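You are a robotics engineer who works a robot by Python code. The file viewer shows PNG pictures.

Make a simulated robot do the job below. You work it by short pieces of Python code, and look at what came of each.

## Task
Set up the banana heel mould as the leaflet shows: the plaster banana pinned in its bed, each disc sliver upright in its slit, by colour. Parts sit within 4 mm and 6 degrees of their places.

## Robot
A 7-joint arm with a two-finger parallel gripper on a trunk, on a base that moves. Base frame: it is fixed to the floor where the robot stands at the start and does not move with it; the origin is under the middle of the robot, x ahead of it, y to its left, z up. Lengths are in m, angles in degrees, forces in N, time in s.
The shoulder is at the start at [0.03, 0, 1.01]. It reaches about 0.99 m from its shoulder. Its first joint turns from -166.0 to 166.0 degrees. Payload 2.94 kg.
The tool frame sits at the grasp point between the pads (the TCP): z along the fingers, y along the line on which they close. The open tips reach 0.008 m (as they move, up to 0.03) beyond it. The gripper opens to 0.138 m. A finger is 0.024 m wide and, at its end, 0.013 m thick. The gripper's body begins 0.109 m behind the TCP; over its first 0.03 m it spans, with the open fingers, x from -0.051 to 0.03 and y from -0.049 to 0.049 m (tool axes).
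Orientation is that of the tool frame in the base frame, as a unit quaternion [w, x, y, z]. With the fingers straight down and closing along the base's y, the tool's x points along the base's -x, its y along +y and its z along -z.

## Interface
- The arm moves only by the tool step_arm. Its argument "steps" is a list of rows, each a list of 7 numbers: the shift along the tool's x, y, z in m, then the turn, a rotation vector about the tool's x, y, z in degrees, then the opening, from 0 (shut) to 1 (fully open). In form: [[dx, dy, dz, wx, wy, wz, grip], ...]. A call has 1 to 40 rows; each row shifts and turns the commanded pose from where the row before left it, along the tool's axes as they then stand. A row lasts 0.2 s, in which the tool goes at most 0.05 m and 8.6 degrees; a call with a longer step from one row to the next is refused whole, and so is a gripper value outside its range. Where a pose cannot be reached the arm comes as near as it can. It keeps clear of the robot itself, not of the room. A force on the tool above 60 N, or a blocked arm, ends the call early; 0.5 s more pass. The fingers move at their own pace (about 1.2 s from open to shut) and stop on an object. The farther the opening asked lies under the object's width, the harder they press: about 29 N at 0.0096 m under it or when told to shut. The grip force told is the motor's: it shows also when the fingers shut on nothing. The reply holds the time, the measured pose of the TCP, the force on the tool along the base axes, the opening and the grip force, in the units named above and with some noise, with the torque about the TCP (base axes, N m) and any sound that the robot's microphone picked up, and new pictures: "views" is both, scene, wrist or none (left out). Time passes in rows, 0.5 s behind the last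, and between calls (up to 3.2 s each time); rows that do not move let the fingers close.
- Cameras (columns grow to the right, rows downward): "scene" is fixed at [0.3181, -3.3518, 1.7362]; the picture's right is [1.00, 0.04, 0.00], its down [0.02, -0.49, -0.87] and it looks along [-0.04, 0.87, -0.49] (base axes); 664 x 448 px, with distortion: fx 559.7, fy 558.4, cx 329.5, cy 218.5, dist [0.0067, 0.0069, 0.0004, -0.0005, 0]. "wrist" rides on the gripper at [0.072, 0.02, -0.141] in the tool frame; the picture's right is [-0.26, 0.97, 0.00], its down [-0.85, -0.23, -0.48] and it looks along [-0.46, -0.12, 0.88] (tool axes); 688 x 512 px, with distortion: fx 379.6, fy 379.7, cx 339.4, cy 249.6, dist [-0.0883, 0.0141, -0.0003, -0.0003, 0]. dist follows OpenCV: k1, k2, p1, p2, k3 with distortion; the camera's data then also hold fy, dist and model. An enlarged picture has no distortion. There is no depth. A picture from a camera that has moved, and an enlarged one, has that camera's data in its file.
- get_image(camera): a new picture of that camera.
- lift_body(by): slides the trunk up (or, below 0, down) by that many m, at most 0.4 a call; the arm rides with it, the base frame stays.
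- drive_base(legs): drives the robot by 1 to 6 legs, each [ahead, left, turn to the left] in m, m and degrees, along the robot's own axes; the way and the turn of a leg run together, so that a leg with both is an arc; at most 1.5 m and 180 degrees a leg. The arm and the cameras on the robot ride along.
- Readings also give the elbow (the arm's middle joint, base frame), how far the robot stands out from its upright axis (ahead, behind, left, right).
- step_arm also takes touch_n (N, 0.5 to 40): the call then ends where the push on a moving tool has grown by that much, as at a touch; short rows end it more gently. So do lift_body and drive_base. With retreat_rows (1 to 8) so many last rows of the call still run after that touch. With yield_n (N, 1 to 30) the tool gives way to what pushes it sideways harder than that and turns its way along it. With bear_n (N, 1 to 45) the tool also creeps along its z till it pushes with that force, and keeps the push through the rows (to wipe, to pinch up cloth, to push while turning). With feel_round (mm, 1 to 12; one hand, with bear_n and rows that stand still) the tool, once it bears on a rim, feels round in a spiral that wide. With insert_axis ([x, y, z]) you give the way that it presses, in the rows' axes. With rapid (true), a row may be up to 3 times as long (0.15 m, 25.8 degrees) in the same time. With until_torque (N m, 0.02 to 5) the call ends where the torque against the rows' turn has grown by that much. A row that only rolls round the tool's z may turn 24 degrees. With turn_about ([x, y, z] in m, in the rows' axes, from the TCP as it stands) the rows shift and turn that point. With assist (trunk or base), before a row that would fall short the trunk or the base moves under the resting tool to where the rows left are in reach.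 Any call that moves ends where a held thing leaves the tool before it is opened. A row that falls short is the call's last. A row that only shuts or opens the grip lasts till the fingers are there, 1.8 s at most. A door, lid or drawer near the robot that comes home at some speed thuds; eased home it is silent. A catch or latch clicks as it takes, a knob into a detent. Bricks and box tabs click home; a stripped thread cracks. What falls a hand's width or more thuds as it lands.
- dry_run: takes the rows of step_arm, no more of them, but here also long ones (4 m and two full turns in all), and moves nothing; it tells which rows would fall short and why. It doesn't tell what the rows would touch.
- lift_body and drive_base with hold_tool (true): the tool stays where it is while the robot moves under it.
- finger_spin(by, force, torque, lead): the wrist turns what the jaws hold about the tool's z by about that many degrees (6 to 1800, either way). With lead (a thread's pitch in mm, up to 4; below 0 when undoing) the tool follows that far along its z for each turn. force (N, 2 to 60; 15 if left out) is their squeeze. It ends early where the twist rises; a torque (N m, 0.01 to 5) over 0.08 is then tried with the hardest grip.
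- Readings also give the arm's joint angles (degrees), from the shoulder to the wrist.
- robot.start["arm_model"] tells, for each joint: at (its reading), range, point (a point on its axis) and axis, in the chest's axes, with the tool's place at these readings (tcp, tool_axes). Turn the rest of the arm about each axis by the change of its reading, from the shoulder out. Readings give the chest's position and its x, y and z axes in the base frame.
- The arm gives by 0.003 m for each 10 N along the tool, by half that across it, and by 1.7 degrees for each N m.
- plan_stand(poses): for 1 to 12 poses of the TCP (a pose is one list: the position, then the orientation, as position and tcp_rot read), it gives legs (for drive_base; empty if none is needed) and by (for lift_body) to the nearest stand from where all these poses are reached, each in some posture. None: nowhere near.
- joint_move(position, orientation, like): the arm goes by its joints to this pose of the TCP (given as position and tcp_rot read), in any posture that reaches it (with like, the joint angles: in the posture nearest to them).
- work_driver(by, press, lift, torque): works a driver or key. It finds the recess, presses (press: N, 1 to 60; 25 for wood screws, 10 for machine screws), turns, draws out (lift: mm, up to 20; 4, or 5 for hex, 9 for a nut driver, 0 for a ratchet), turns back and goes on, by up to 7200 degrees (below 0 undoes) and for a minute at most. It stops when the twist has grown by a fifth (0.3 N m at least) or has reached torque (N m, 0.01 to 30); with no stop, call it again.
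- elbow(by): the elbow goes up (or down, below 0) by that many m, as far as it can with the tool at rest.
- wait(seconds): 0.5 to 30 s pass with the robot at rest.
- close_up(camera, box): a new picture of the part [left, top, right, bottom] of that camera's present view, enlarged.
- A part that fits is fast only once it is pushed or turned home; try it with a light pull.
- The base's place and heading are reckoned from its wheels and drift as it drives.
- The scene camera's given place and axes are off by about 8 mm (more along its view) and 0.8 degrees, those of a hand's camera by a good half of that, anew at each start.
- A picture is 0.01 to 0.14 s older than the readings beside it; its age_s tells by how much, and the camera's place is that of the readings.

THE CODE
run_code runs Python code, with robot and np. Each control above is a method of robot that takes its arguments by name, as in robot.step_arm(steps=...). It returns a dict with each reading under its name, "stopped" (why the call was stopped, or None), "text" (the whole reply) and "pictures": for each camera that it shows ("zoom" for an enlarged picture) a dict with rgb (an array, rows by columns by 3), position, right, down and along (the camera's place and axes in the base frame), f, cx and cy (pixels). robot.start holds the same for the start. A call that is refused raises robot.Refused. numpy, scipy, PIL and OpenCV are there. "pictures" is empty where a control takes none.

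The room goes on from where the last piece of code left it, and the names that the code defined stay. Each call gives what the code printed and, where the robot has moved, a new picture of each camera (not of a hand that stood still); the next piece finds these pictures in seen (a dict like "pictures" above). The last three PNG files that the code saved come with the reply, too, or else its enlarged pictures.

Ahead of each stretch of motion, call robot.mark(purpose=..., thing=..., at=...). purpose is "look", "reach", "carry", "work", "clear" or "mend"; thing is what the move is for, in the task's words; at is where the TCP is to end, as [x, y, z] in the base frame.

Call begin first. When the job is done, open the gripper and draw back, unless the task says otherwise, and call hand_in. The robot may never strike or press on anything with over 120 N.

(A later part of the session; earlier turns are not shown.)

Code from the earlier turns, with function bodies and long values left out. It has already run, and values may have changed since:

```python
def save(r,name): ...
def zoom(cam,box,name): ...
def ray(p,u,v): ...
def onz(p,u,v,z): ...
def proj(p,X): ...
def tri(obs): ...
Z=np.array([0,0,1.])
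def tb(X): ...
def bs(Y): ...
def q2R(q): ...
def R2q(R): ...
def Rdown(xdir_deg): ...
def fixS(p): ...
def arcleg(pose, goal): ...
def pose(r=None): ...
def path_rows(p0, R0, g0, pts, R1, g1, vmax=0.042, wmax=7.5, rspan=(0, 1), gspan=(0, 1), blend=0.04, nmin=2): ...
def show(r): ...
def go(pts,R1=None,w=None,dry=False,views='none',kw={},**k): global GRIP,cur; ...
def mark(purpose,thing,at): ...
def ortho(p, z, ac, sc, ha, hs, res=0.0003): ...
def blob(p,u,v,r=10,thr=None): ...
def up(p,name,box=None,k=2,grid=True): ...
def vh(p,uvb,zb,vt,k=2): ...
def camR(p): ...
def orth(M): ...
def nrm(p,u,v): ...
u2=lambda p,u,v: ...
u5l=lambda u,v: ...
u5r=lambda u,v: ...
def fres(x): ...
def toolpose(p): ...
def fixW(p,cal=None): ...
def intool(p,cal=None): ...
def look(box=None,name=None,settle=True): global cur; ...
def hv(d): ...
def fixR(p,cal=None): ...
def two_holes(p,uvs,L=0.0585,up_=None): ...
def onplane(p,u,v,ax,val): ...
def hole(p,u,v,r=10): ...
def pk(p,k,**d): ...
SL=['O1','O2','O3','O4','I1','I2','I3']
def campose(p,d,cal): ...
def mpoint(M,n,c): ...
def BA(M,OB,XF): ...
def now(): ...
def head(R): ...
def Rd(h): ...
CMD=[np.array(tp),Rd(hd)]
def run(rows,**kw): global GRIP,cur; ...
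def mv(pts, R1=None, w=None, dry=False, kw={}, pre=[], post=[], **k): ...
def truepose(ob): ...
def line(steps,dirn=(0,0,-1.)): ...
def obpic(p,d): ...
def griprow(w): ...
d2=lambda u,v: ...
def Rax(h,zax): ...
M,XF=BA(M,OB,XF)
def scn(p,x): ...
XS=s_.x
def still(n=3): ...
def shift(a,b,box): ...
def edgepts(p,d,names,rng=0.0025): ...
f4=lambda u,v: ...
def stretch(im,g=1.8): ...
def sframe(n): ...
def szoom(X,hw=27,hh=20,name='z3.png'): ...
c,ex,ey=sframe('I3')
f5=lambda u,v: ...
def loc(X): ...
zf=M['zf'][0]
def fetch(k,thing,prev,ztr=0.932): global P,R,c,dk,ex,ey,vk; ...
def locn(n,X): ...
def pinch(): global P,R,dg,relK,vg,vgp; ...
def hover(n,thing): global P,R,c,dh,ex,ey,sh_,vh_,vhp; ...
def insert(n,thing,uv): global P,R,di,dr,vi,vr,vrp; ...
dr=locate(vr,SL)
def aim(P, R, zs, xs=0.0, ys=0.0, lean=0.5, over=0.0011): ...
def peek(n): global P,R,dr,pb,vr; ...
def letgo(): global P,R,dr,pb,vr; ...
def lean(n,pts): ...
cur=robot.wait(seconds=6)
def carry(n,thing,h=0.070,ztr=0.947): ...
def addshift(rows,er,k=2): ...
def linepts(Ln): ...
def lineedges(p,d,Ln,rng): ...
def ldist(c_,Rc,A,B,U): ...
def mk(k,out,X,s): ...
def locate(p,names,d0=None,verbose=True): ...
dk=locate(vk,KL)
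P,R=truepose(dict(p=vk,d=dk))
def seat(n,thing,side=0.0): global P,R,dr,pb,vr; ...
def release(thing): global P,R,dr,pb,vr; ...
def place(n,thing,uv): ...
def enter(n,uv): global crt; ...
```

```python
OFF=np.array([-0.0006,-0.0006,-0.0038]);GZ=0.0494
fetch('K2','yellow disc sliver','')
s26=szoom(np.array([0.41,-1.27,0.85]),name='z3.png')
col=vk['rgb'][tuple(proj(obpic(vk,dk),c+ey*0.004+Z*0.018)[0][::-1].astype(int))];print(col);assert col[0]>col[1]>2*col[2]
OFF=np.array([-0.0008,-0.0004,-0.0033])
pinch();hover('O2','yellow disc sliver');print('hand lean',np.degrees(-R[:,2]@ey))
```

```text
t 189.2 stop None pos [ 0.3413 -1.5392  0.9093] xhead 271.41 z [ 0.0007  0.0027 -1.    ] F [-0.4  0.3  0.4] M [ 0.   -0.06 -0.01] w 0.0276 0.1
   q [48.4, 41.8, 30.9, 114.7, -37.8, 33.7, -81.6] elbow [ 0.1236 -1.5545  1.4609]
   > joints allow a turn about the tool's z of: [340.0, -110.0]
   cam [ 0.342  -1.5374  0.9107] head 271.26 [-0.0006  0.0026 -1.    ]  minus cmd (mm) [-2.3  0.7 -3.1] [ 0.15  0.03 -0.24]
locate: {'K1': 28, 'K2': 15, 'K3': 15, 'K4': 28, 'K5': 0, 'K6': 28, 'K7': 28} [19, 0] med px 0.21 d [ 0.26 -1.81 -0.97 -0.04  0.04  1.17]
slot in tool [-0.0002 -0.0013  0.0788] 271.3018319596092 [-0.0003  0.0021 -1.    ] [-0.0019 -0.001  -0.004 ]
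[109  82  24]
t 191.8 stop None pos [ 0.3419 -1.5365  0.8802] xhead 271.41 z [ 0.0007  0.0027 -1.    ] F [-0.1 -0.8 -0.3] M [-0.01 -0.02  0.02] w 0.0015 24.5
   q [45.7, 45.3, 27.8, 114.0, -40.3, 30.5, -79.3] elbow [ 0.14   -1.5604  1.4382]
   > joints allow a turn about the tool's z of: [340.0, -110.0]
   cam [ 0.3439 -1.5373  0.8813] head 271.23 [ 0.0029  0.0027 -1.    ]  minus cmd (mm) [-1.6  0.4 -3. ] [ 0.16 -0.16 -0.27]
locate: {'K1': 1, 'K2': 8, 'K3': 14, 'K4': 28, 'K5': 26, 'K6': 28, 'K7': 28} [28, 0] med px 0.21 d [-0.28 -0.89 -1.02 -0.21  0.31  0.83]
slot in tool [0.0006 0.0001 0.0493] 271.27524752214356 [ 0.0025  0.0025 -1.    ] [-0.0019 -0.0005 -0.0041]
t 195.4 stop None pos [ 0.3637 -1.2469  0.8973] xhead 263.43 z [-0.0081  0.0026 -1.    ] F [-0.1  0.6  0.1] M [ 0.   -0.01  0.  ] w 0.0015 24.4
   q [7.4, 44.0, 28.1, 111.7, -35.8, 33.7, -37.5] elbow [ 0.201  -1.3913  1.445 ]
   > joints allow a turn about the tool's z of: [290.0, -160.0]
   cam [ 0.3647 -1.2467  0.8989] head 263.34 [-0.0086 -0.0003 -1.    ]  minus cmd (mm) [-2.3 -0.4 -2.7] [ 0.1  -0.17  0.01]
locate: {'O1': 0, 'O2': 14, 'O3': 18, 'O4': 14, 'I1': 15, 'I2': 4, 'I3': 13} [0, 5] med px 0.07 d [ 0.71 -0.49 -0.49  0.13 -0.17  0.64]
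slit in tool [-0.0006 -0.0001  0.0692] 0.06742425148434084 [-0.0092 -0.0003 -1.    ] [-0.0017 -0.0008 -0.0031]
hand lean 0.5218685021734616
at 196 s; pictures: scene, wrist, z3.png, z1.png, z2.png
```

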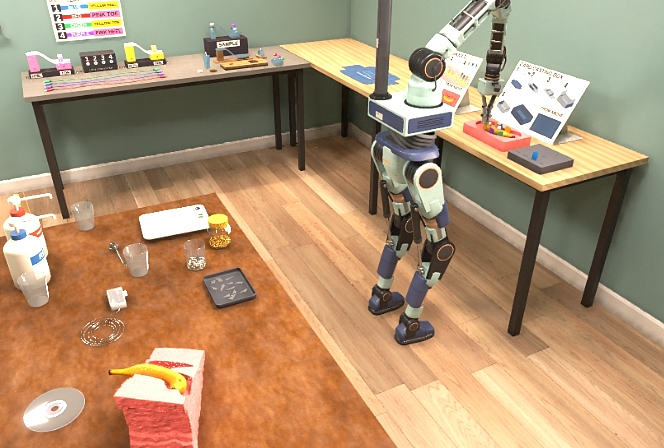

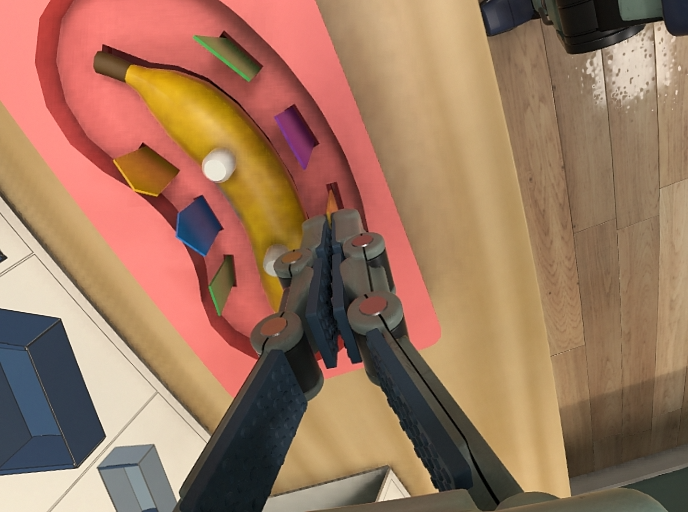

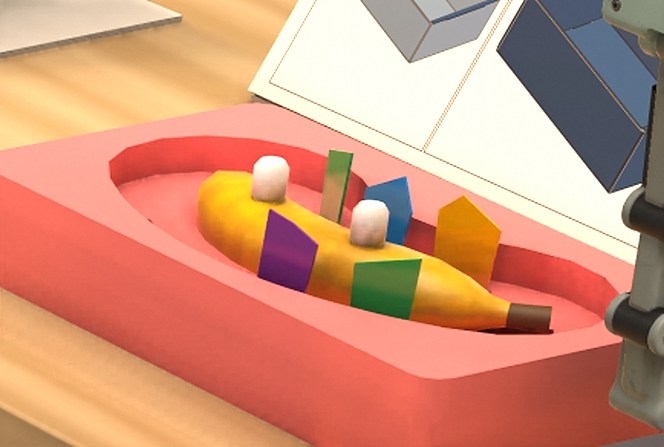

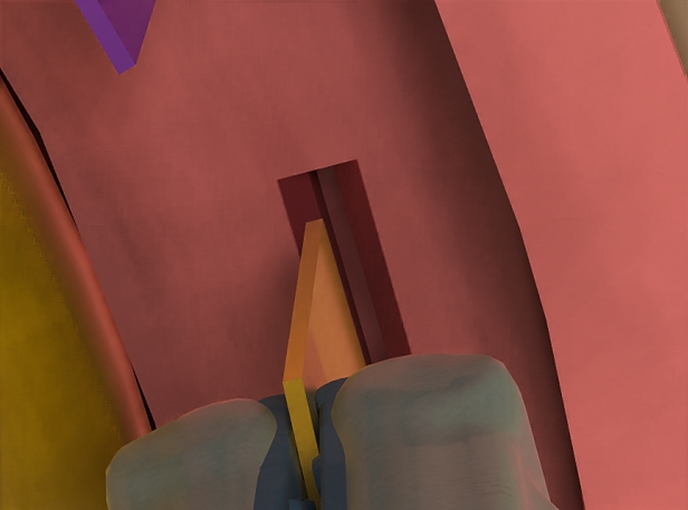

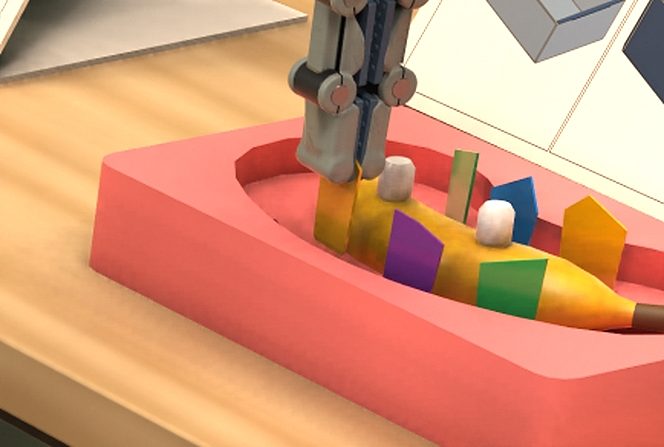

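```python
def place(n,thing,uv):
    enter(n,uv)
    ft=locn(n,P+R@crt)[1];Fs=tb(cur['mean force'])@ey
    side=max(0.0004,(0.85-ft)/1000) if Fs>-0.5 else (-0.0004 if Fs<-2.2 else 0.0)
    print('side',side);seat(n,thing,side)
relK[2]+=0.0003
place('O2','yellow disc sliver',(313.5,221))
```

```text
foot in tool [ 0.001  -0.0001  0.0582] foot [ 1.54  0.15 10.97]
t 197.9 stop None pos [ 0.3664 -1.2451  0.8806] xhead 263.43 z [-0.0099  0.0017 -0.9999] F [-0.5 -0.5 -0.6] M [ 0.01  0.06 -0.02] w 0.0015 25.1
   q [6.0, 46.3, 26.5, 111.0, -37.0, 32.0, -36.4] elbow [ 0.212  -1.3828  1.4343]
   > mean force: [-0.51, -0.17, -0.28]
   > joints allow a turn about the tool's z of: [290.0, -160.0]
   cam [ 0.3668 -1.2443  0.8808] head 263.34 [-0.0108  0.0019 -0.9999]  minus cmd (mm) [-1.3  0.6 -3. ] [ 0.23 -0.05  0.01]
locate: {'O1': 0, 'O2': 10, 'O3': 18, 'O4': 13, 'I1': 15, 'I2': 5, 'I3': 9} [0, 2] med px 0.06 d [-0.59 -1.26 -0.29 -0.23 -0.09  1.04]
slit in tool [0.0012 0.0007 0.0512] hand lean 0.62
foot [-0.22  0.77 -7.01] side force -0.54 to go 0.0018928000258417368
side 0.0
t 199.2 stop None pos [ 0.3666 -1.2455  0.8775] xhead 263.43 z [-0.0116  0.0008 -0.9999] F [-1.3 -0.2  0.4] M [ 0.01  0.08 -0.02] w 0.0015 24.8
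   q [6.0, 46.6, 26.4, 110.8, -37.0, 32.0, -36.5] elbow [ 0.2148 -1.3841  1.4335]
   > mean force: [-1.73, -0.43, 0.62]
   > joints allow a turn about the tool's z of: [290.0, -160.0]
   cam [ 0.3667 -1.2458  0.8783] head 263.40 [-0.0138 -0.0008 -0.9999]  minus cmd (mm) [-1.4 -0.9 -3.3] [0.07 0.12 0.07]
locate: {'O1': 0, 'O2': 8, 'O3': 18, 'O4': 14, 'I1': 15, 'I2': 5, 'I3': 9} [0, 1] med px 0.10 d [-0.16 -0.02  0.47  0.59 -0.3  -0.32]
slit in tool [0.0008 0.0009 0.0494] hand lean 0.77
foot [ 0.13  0.97 -8.81] side force -1.76 up 0.62 to go 8.50518993006835e-05
t 199.8 stop None pos [ 0.3665 -1.2434  0.8773] xhead 263.43 z [-0.0116  0.0008 -0.9999] F [0.2 0.3 0. ] M [0.   0.   0.03] w 0.0129 0.2
   q [5.9, 46.7, 26.4, 110.6, -37.0, 32.1, -36.5] elbow [ 0.2159 -1.3864  1.4343]
   > mean force: [-0.34, -0.15, -0.05]
   > joints allow a turn about the tool's z of: [290.0, -160.0]
   cam [ 0.3666 -1.2441  0.8799] head 263.40 [-0.0118 -0.0003 -0.9999]  minus cmd (mm) [-1.5  0.8 -1.7] [0.1  0.01 0.07]
locate: {'O1': 16, 'O2': 10, 'O3': 18, 'O4': 11, 'I1': 15, 'I2': 5, 'I3': 9} [0, 2] med px 0.15 d [ 0.45 -0.89 -1.09  0.41  0.43 -0.06]
at 200 s; pictures: scene, wrist, z1.png
```

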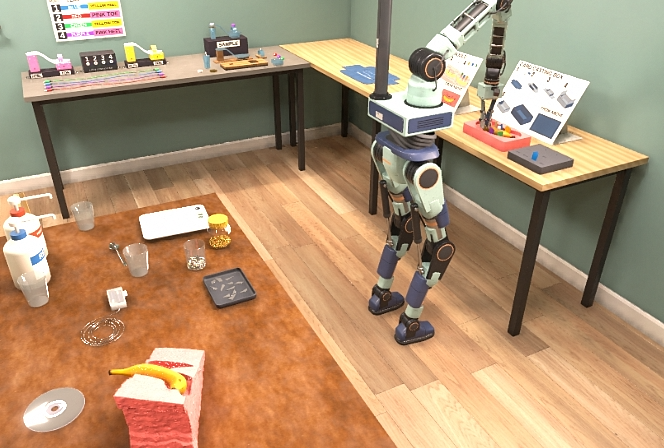

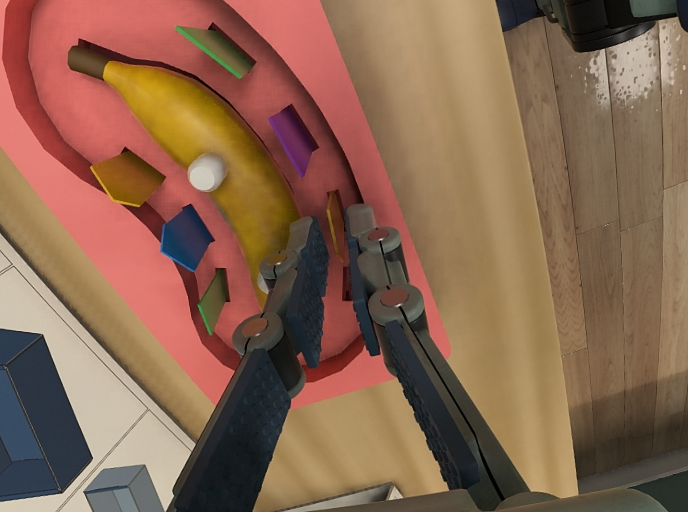

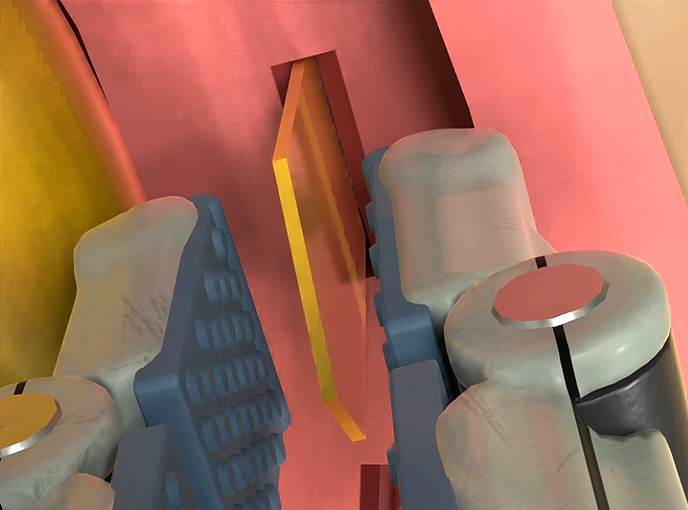

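```python
l_=lean('O2',[(280,160,27.3),(331,401,38.9),(359,439,27),(300,62,-5)])
assert abs(l_)<3
allA=look([60,10,400,345],None,settle=False);dA=dr.copy()
OFF=np.array([-0.0015,-0.0006,-0.004])
fetch('K3','blue disc sliver','')
s26=szoom(np.array([0.41,-1.27,0.85]),name='z3.png')
col=vk['rgb'][tuple(proj(obpic(vk,dk),c+ey*0.004+Z*0.018)[0][::-1].astype(int))].astype(int);print(col);assert col[2]>col[1]>1.5*col[0]
OFF=np.array([-0.0015,-0.0004,-0.003])
pinch();hover('O1','blue disc sliver');print('hand lean',np.degrees(-R[:,2]@ey))
```

```text
[[ 13.37   1.42  27.3 ]
 [ -3.9    1.77  38.9 ]
 [-14.95   2.03  27.  ]
 [  9.96   0.78  -5.  ]]
lean 1.01 deg, yaw -1.26, foot 0.96
t 203.2 stop None pos [ 0.343  -1.5841  0.9096] xhead 271.41 z [-0.0017 -0.001  -1.    ] F [ 0.1 -0.2  0.3] M [ 0.01  0.02 -0.03] w 0.0272 0.1
   q [52.8, 44.0, 31.1, 110.5, -37.8, 36.1, -87.4] elbow [ 0.1161 -1.5751  1.4466]
   > joints allow a turn about the tool's z of: [340.0, -100.0]
   cam [ 0.3431 -1.5834  0.9103] head 271.37 [-0.0018 -0.0025 -1.    ]  minus cmd (mm) [-3.  -1.3 -3.6] [-0.14  0.1  -0.13]
locate: {'K1': 24, 'K2': 28, 'K3': 15, 'K4': 28, 'K5': 0, 'K6': 0, 'K7': 28} [13, 0] med px 0.19 d [ 1.31 -0.63 -0.44  0.01 -0.02  1.97]
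slot in tool [-0.0012 -0.0005  0.0791] 271.4815044262353 [-0.0014 -0.0034 -1.    ] [-0.0018 -0.0015 -0.0039]
[ 26  66 101]
t 205.7 stop None pos [ 0.3432 -1.5816  0.8815] xhead 271.41 z [-0.0017 -0.001  -1.    ] F [-0.3 -0.2  0.3] M [ 0.02 -0.    0.  ] w 0.0014 24.7
   q [50.4, 47.3, 28.3, 110.0, -40.1, 33.0, -85.3] elbow [ 0.1314 -1.5807  1.4304]
   > joints allow a turn about the tool's z of: [340.0, -110.0]
   cam [ 0.3434 -1.5818  0.8807] head 271.48 [-0.0027 -0.0035 -1.    ]  minus cmd (mm) [-3.1 -0.7 -3.5] [-0.2   0.15 -0.02]
locate: {'K1': 0, 'K2': 0, 'K3': 5, 'K4': 28, 'K5': 0, 'K6': 25, 'K7': 28} [25, 0] med px 0.16 d [ 1.43 -0.64 -0.1  -0.08 -0.38 -0.15]
slot in tool [0.     0.0001 0.0497] 271.46936075089104 [-0.0023 -0.0035 -1.    ] [-0.0016 -0.0013 -0.0036]
t 210.0 stop None pos [ 0.3769 -1.202   0.8959] xhead 247.65 z [-0.0051  0.0025 -1.    ] F [ 0.8  0.2 -0.2] M [-0.   -0.02  0.01] w 0.0014 24.3
   q [0.5, 46.0, 26.1, 106.4, -32.5, 35.5, -20.6] elbow [ 0.2131 -1.3571  1.4365]
   > joints allow a turn about the tool's z of: [270.0, -180.0]
   cam [ 0.3782 -1.2034  0.897 ] head 247.65 [-0.0051  0.0032 -1.    ]  minus cmd (mm) [-1.2 -1.7 -4.4] [ 0.16 -0.34  0.11]
locate: {'O1': 13, 'O2': 17, 'O3': 17, 'O4': 0, 'I1': 14, 'I2': 2, 'I3': 0} [0, 8] med px 0.09 d [-0.63  0.89  0.26 -0.21  0.12  0.83]
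slit in tool [-0.0005  0.0008  0.068 ] 0.1694438060528931 [-0.0053  0.0028 -1.    ] [-0.0019 -0.0008 -0.004 ]
hand lean 0.3430821669952354
at 210 s; pictures: scene, wrist, z3.png, z1.png, z2.png
```

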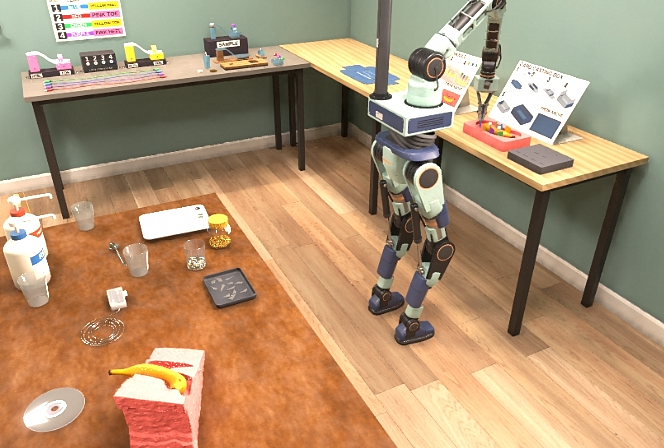

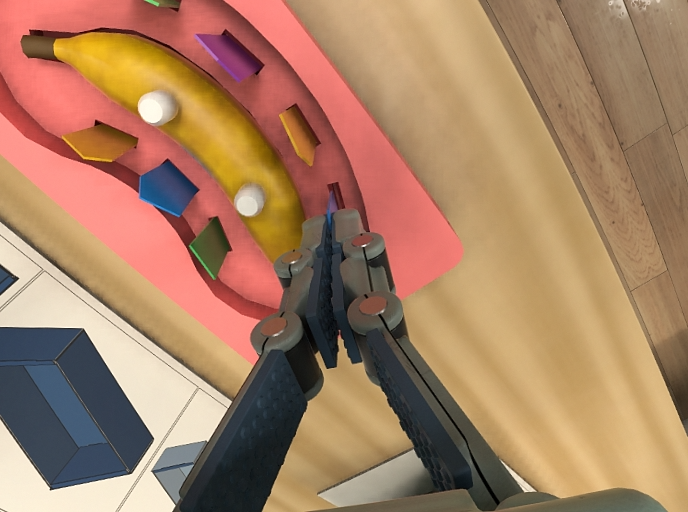

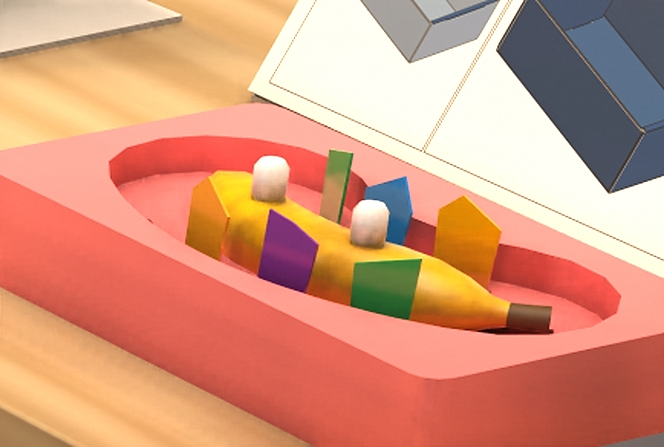

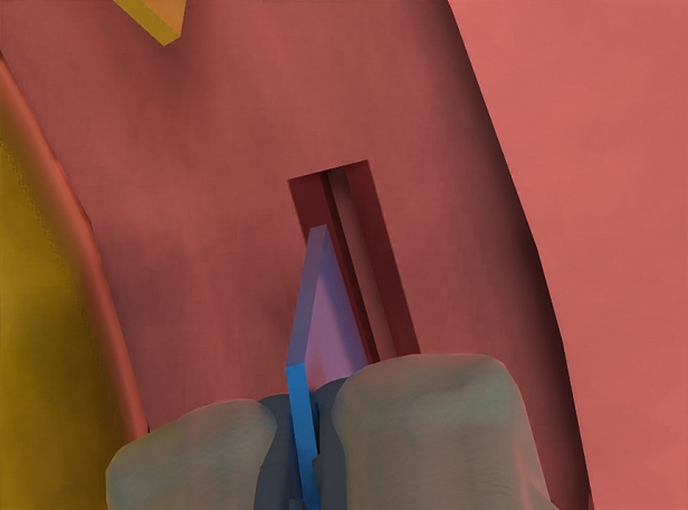

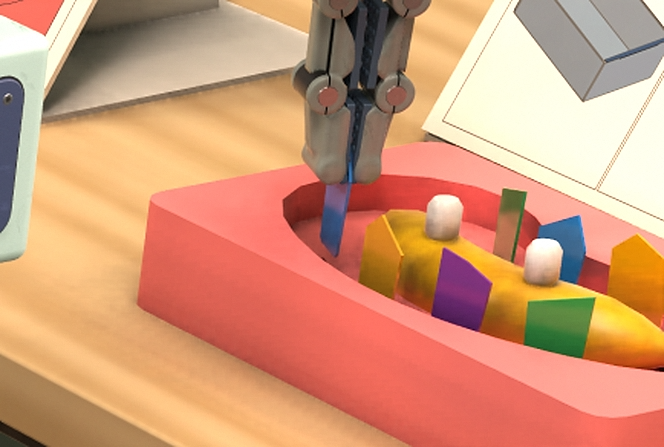

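```python
relK[2]+=0.0002
place('O1','blue disc sliver',(317.5,226.5))
```

```text
foot in tool [ 0.0004 -0.      0.0585] foot [0.86 0.87 9.56]
t 212.5 stop None pos [ 0.3781 -1.2015  0.8815] xhead 247.65 z [-0.0058  0.0043 -1.    ] F [-0.3 -0.2 -1.3] M [0.04 0.03 0.01] w 0.0014 24.4
   q [-0.3, 47.9, 25.0, 105.8, -33.3, 34.0, -20.0] elbow [ 0.2176 -1.3505  1.4284]
   > mean force: [-0.96, 0.47, 0.06]
   > joints allow a turn about the tool's z of: [270.0, -180.0]
   cam [ 0.378  -1.201   0.8811] head 247.63 [-0.0084  0.0047 -1.    ]  minus cmd (mm) [-1.9 -0.1 -3.8] [ 0.25 -0.15  0.09]
locate: {'O1': 11, 'O2': 17, 'O3': 17, 'O4': 0, 'I1': 11, 'I2': 4, 'I3': 0} [0, 5] med px 0.08 d [-0.08 -0.82  0.77 -0.12 -0.17  0.46]
slit in tool [0.0003 0.0008 0.0525] hand lean 0.54
foot [ 0.08  0.8  -5.97] side force -0.90 to go 0.0029310205373478653
side 0.0
t 213.8 stop None pos [ 0.3771 -1.2017  0.8778] xhead 247.65 z [-0.0044  0.0006 -1.    ] F [ 0.6 -0.3  1.4] M [-0.03  0.04 -0.01] w 0.0014 24.7
   q [-0.7, 48.1, 24.7, 105.8, -33.6, 33.7, -19.7] elbow [ 0.2234 -1.3509  1.4265]
   > mean force: [-0.05, -0.06, 1.34]
   > joints allow a turn about the tool's z of: [270.0, -180.0]
   cam [ 0.3776 -1.2017  0.8788] head 247.68 [-0.0055  0.0012 -1.    ]  minus cmd (mm) [-2.4 -0.7 -2.8] [ 0.05 -0.32  0.15]
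locate: {'O1': 7, 'O2': 17, 'O3': 17, 'O4': 0, 'I1': 9, 'I2': 2, 'I3': 0} [0, 4] med px 0.07 d [ 0.02 -0.    0.23 -0.07  0.01 -0.03]
slit in tool [0.0002 0.0007 0.0497] hand lean 0.32
foot [ 0.22  0.63 -8.79] side force -0.06 up 1.34 to go 0.00011345741722526391
t 214.4 stop None pos [ 0.377  -1.2012  0.8755] xhead 247.65 z [-0.0044  0.0006 -1.    ] F [ 0.7  0.2 -0.7] M [-0.02  0.01  0.  ] w 0.0128 0.1
   q [-0.8, 48.3, 24.6, 105.8, -33.6, 33.6, -19.7] elbow [ 0.2213 -1.3482  1.4281]
   > mean force: [-0.11, -0.45, 1.12]
   > joints allow a turn about the tool's z of: [270.0, -180.0]
   cam [ 0.3776 -1.2015  0.8778] head 247.65 [-0.0066  0.0017 -1.    ]  minus cmd (mm) [-2.3 -0.6 -3.9] [ 0.08 -0.26  0.12]
locate: {'O1': 9, 'O2': 17, 'O3': 17, 'O4': 0, 'I1': 8, 'I2': 4, 'I3': 0} [0, 4] med px 0.09 d [-0.08 -0.3   0.08 -0.09  0.    0.45]
at 214 s; pictures: scene, wrist, z1.png
```

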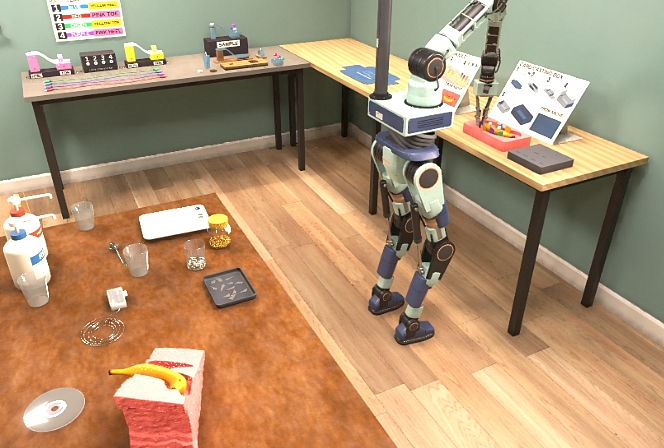

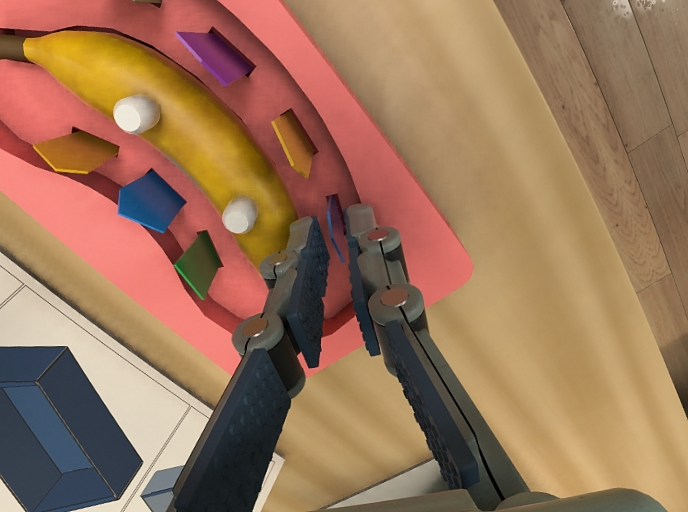

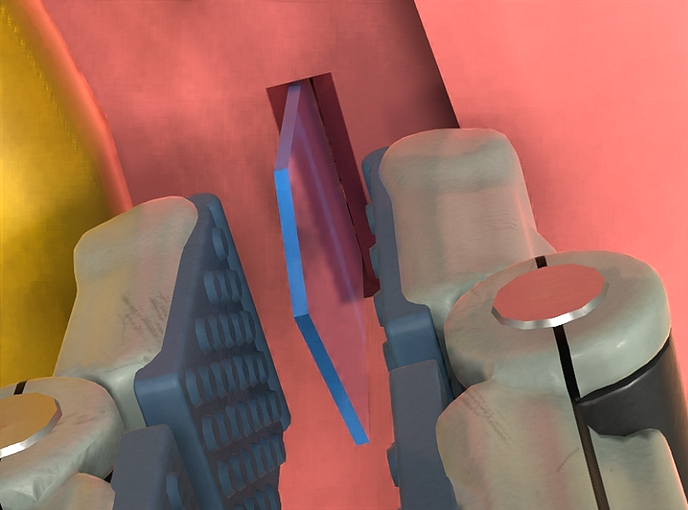

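```python
l_=lean('O1',[(281,170,24.5),(301,316,36.5),(362,444,26),(295,84,-5)])
assert abs(l_)<3
allB=look([20,10,380,310],None,settle=False);dB=dr.copy()
end=np.array([0.385,-1.205,1.04]);mark('clear','banana heel mould',end)
mv([np.r_[CMD[0][:2],0.96],end],Rd(262),w=0.138,vmax=0.02,rspan=(0.3,1),gspan=(0.3,1),blend=0.03)
fin=look([220,20,440,190],None);up(fin,'z1.png');dF=locate(fin,SL);up(allA,'z2.png')
s27=szoom(np.array([0.41,-1.27,0.85]),name='z3.png');up(s27,'z3.png')
```

```text
[[ 13.47   0.87  24.5 ]
 [  5.44   1.22  36.5 ]
 [-13.83   0.91  26.  ]
 [  9.97   0.98  -5.  ]]
lean 0.21 deg, yaw 0.16, foot 0.87
t 216.9 stop None pos [ 0.3824 -1.2054  1.0369] xhead 261.78 z [ 0.0054  0.0027 -1.    ] F [-0.3 -0.9  0.2] M [-0.04 -0.   -0.01] w 0.1374 0.0
   q [10.0, 32.3, 38.1, 104.3, -24.8, 51.6, -41.1] elbow [ 0.1502 -1.3869  1.4994]
   > joints allow a turn about the tool's z of: [280.0, -160.0]
   cam [ 0.3838 -1.2051  1.037 ] head 261.81 [ 0.0037  0.0019 -1.    ]  minus cmd (mm) [-1.2 -0.1 -3. ] [ 0.11 -0.21 -0.19]
locate: {'O1': 24, 'O2': 16, 'O3': 17, 'O4': 0, 'I1': 16, 'I2': 15, 'I3': 11} [17, 2] med px 0.12 d [-0.45 -0.96 -0.5   0.04  0.04  0.09]
at 217 s; pictures: scene, wrist, z1.png, z2.png, z3.png
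```

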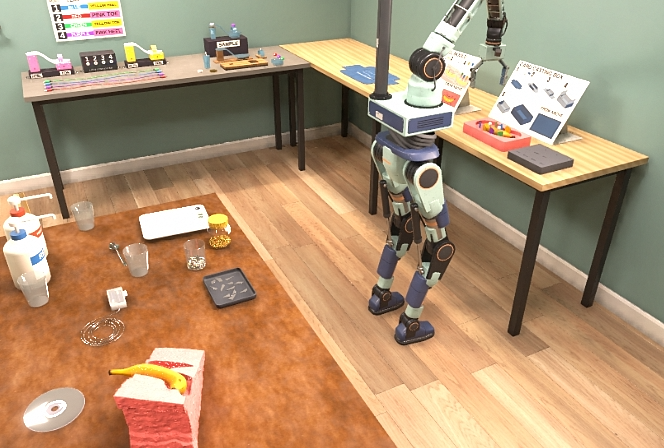

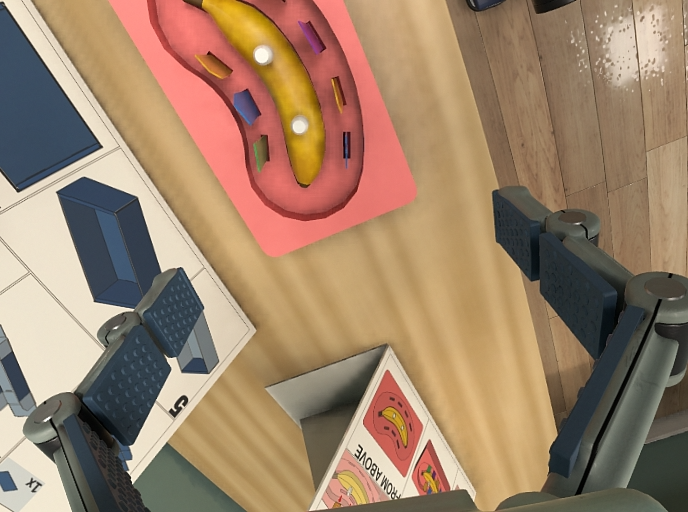

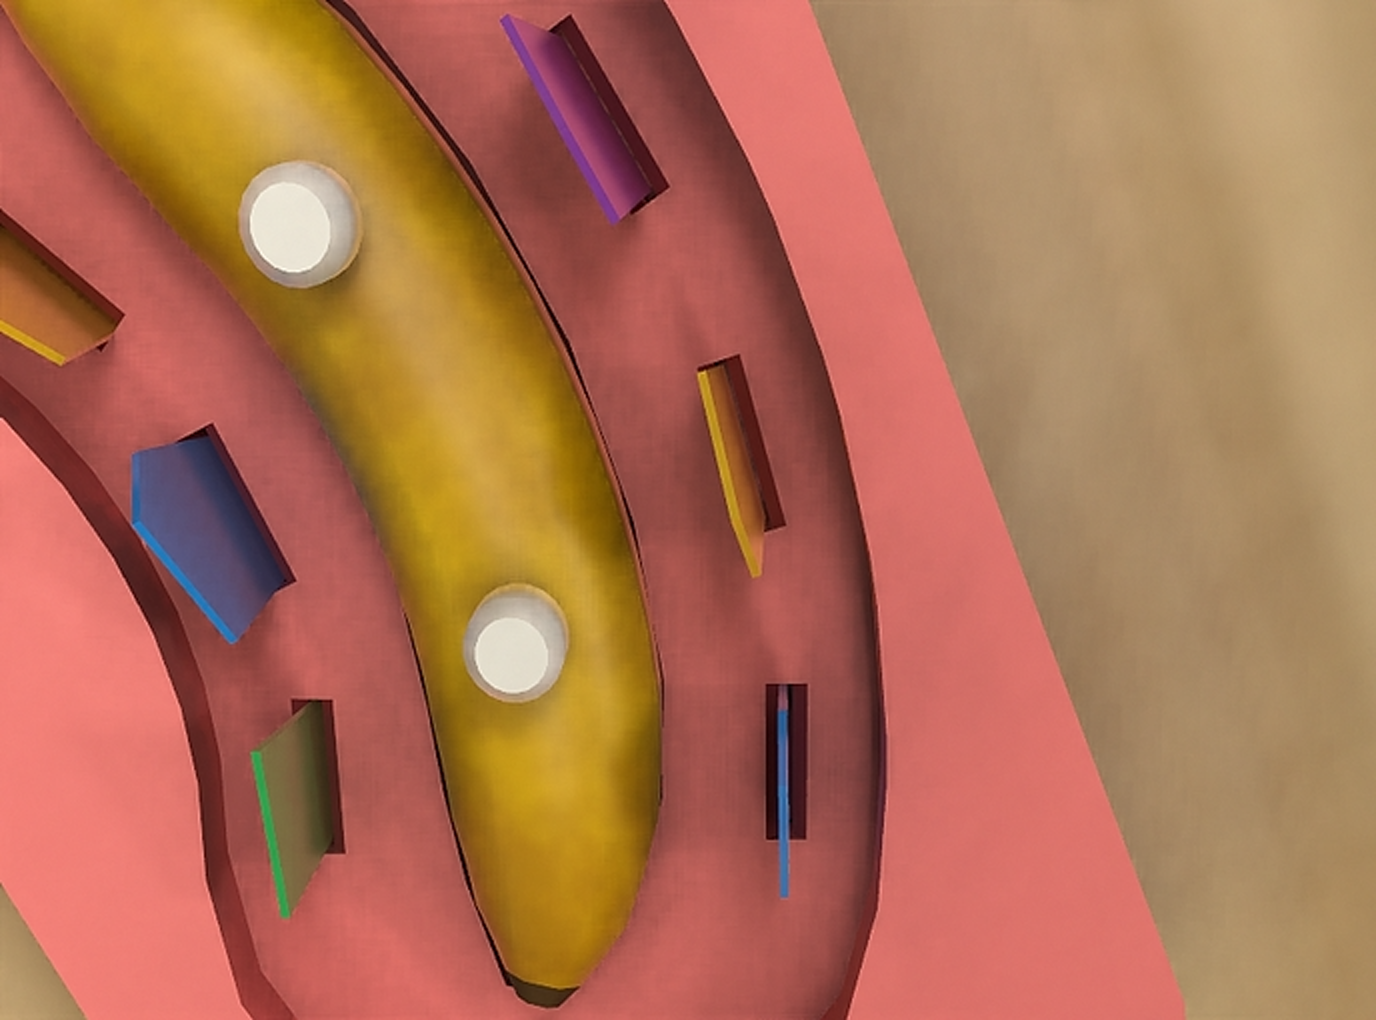

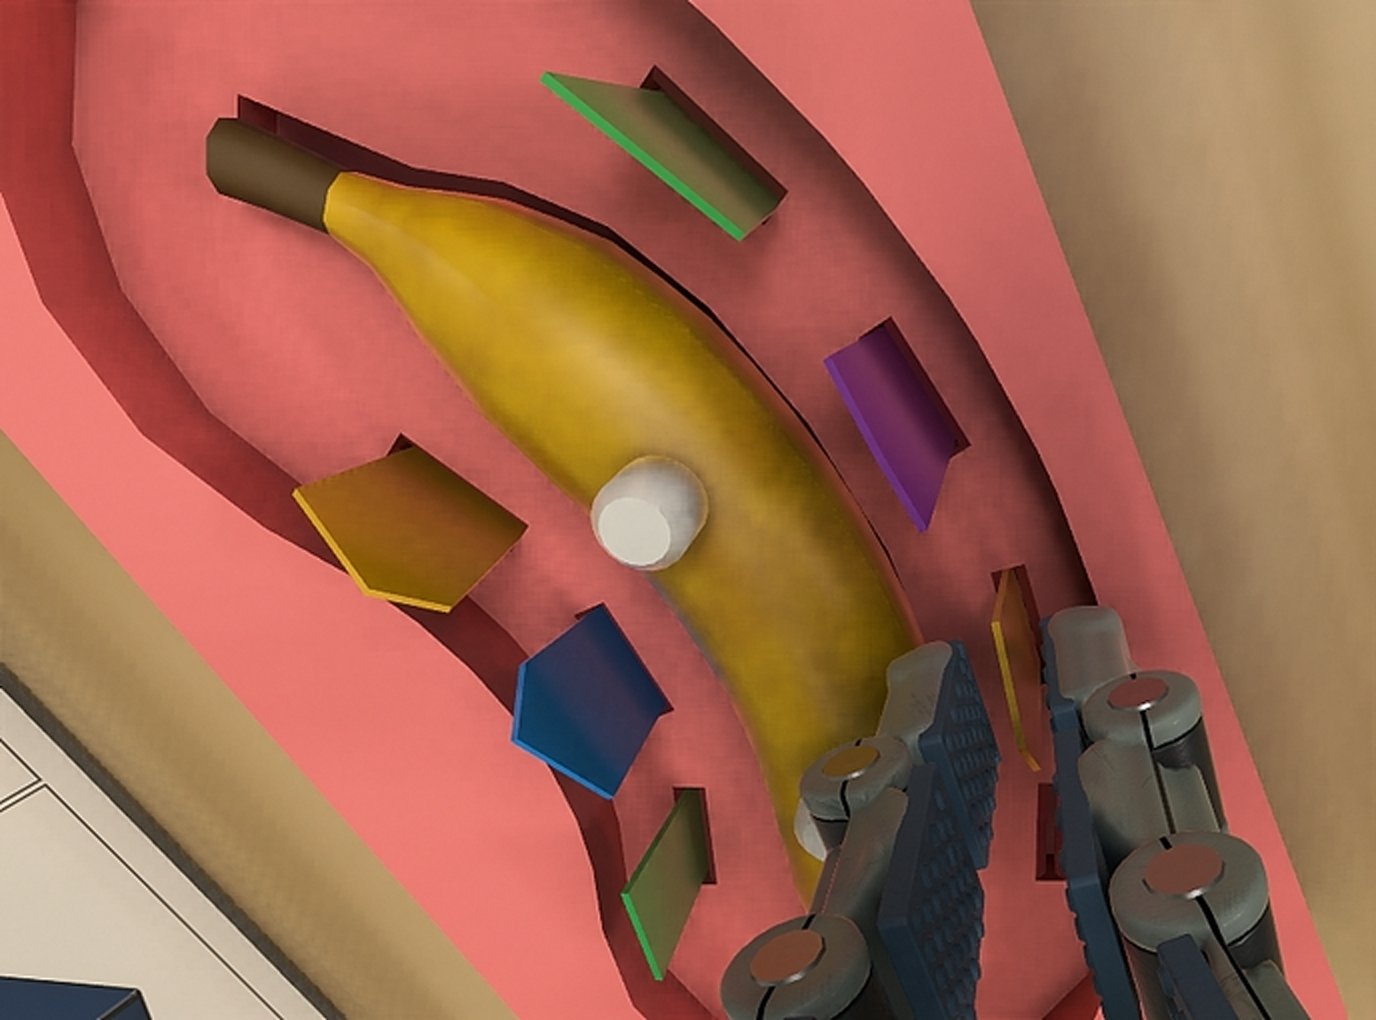

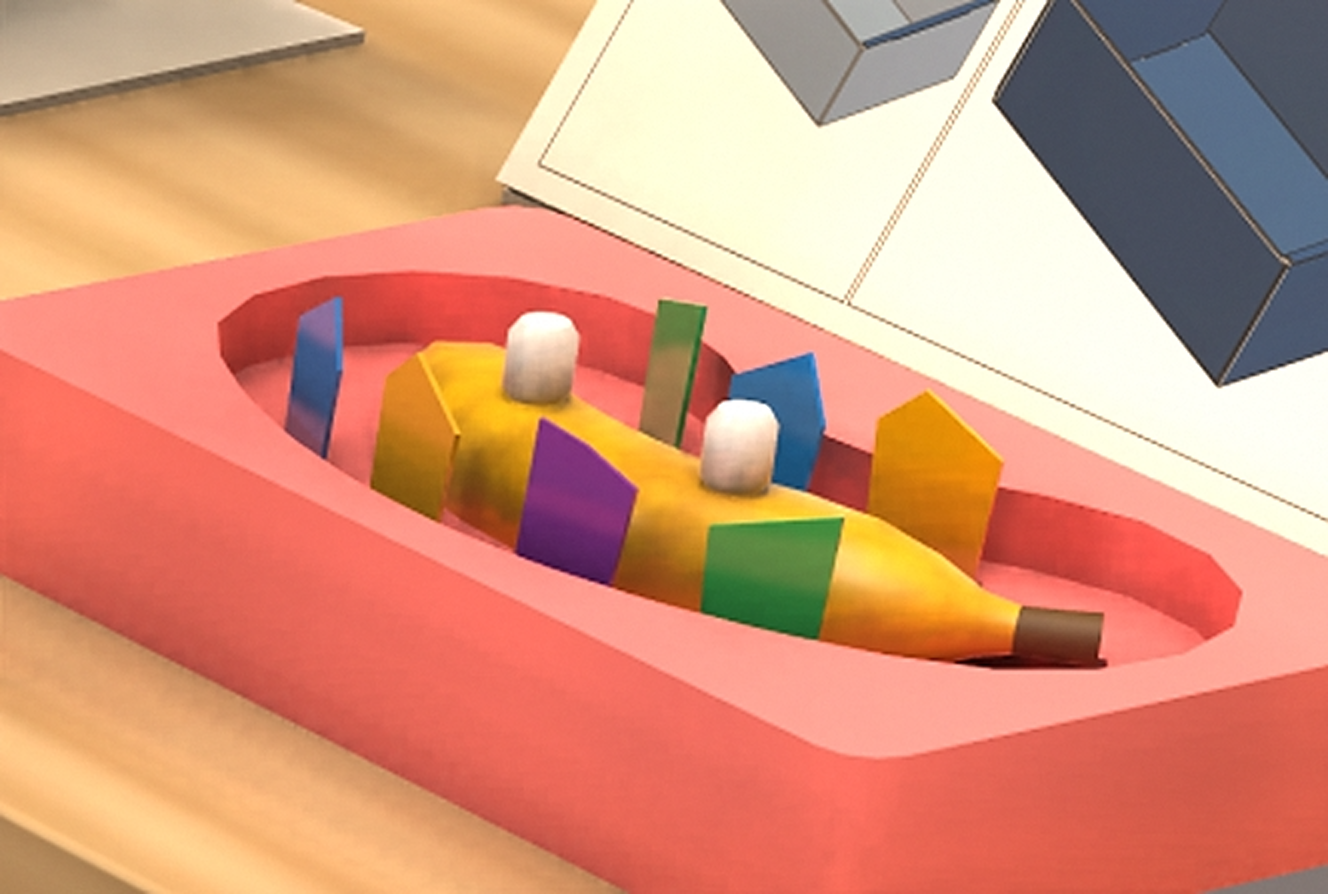

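```python
qF=obpic(fin,dF);qA=obpic(allA,dA);qS=scn(s27,XS);sd=lambda u,v:np.array(d2(u,v))+[0.5,0.4]
chk={'I1':[(257,753),(627,896),(702,306)],'I2':[(137,523),(515,739),(811,353)],'I3':[None,(367,593),(928,390)],'O2':[(702,371),(996,623),(457,433)],'O3':[(617,222),(923,530),(541,418)],'O4':[None,(545,76),(843,518)]}
for n,(f_,a_,s_) in chk.items():
    ob=[(qA,*d2(*a_)),(qS,*sd(*s_))]+([(qF,*d2(*f_))] if f_ else [])
    X,e=tri(ob);L=locn(n,X);print(n,L,'lean %.1f'%np.degrees((L[1]-0.5)/(L[2]+5)),np.abs(e).max())
print('O1',locn('O1',onz(qF,*d2(785,897),zf+0.026)),locn('O1',onz(qF,*d2(783,712),zf+0.0245)))
print('pin B',(tri([(qF,*d2(290,227)),(qA,*d2(634,532))])[0]-np.r_[M['HB'],0.8515])*1000,'pin A',(tri([(qF,*d2(511,655)),(qS,*sd(546,318))])[0]-np.r_[M['HA'],0.8516])*1000)
ll=zoom('scene',[425,35,600,185],'z2.png')
lf=look([330,355,490,512],'z1.png',settle=False)
```

```text
I1 [12.3   1.28 35.89] lean 1.1 0.7
I2 [ 5.64  3.49 36.6 ] lean 4.1 1.0
I3 [-4.46  1.49 37.4 ] lean 1.3 1.4
O2 [13.36  1.4  27.58] lean 1.6 0.8
O3 [-12.     3.32  37.21] lean 3.8 0.6
O4 [12.39  1.44 35.86] lean 1.3 1.1
O1 [-13.69   0.8   26.  ] [13.24  0.91 24.5 ]
pin B [ 0.455   1.9905 16.2913] pin A [-0.7087  0.8322 16.7908]
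at 217 s; pictures: z2.png, z1.png
```

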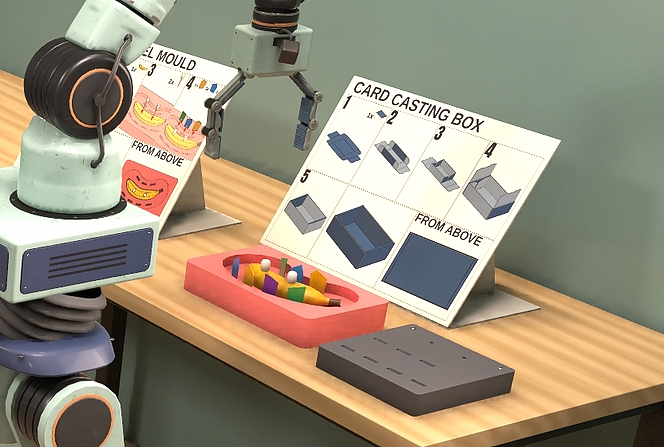

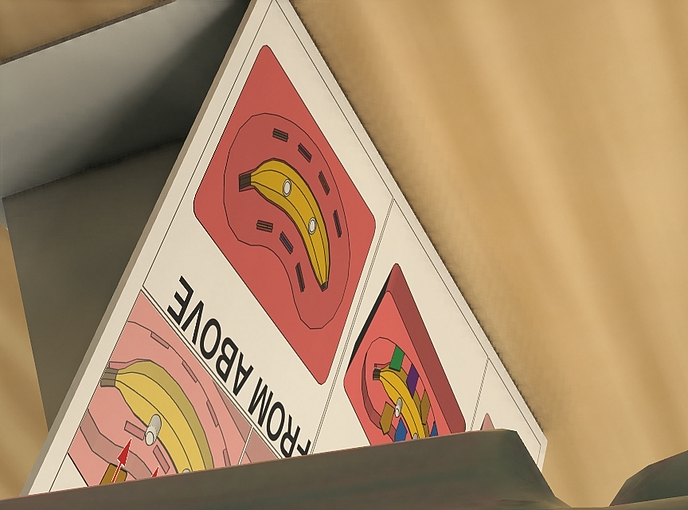

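```python
print('blue apex now',locn('I2',onz(qF,*d2(137,523),zf+0.0365)),'R',locn('I2',onz(qF,*d2(137,454),zf+0.0245)),'L',locn('I2',onz(qF,*d2(235,640),zf+0.026)))
print('purple now',locn('O3',onz(qF,*d2(617,222),zf+0.037)),locn('O3',onz(qF,*d2(505,17),zf+0.0295)))
print('scene shift over 14 s, px (2.2 px/mm): blue',shift(s26,s27,(385,170,418,205)),'purple',shift(s26,s27,(258,203,322,265)),'green',shift(s26,s27,(320,145,358,185)),'yellow',shift(s26,s27,(432,190,505,240)))
```

```text
blue apex now [ 5.51  3.39 36.5 ] R [12.87  2.15 24.5 ] L [-13.77   2.45  26.  ]
purple now [-12.1    3.39  37.  ] [13.92  2.83 29.5 ]
scene shift over 14 s, px (2.2 px/mm): blue [-0.07  0.04] purple [-0.01 -0.07] green [-0.04  0.02] yellow [-0.03  0.06]
at 217 s; pictures: none, as the robot has not moved
```

Request:
hand_in()

```text
Handed in.
```

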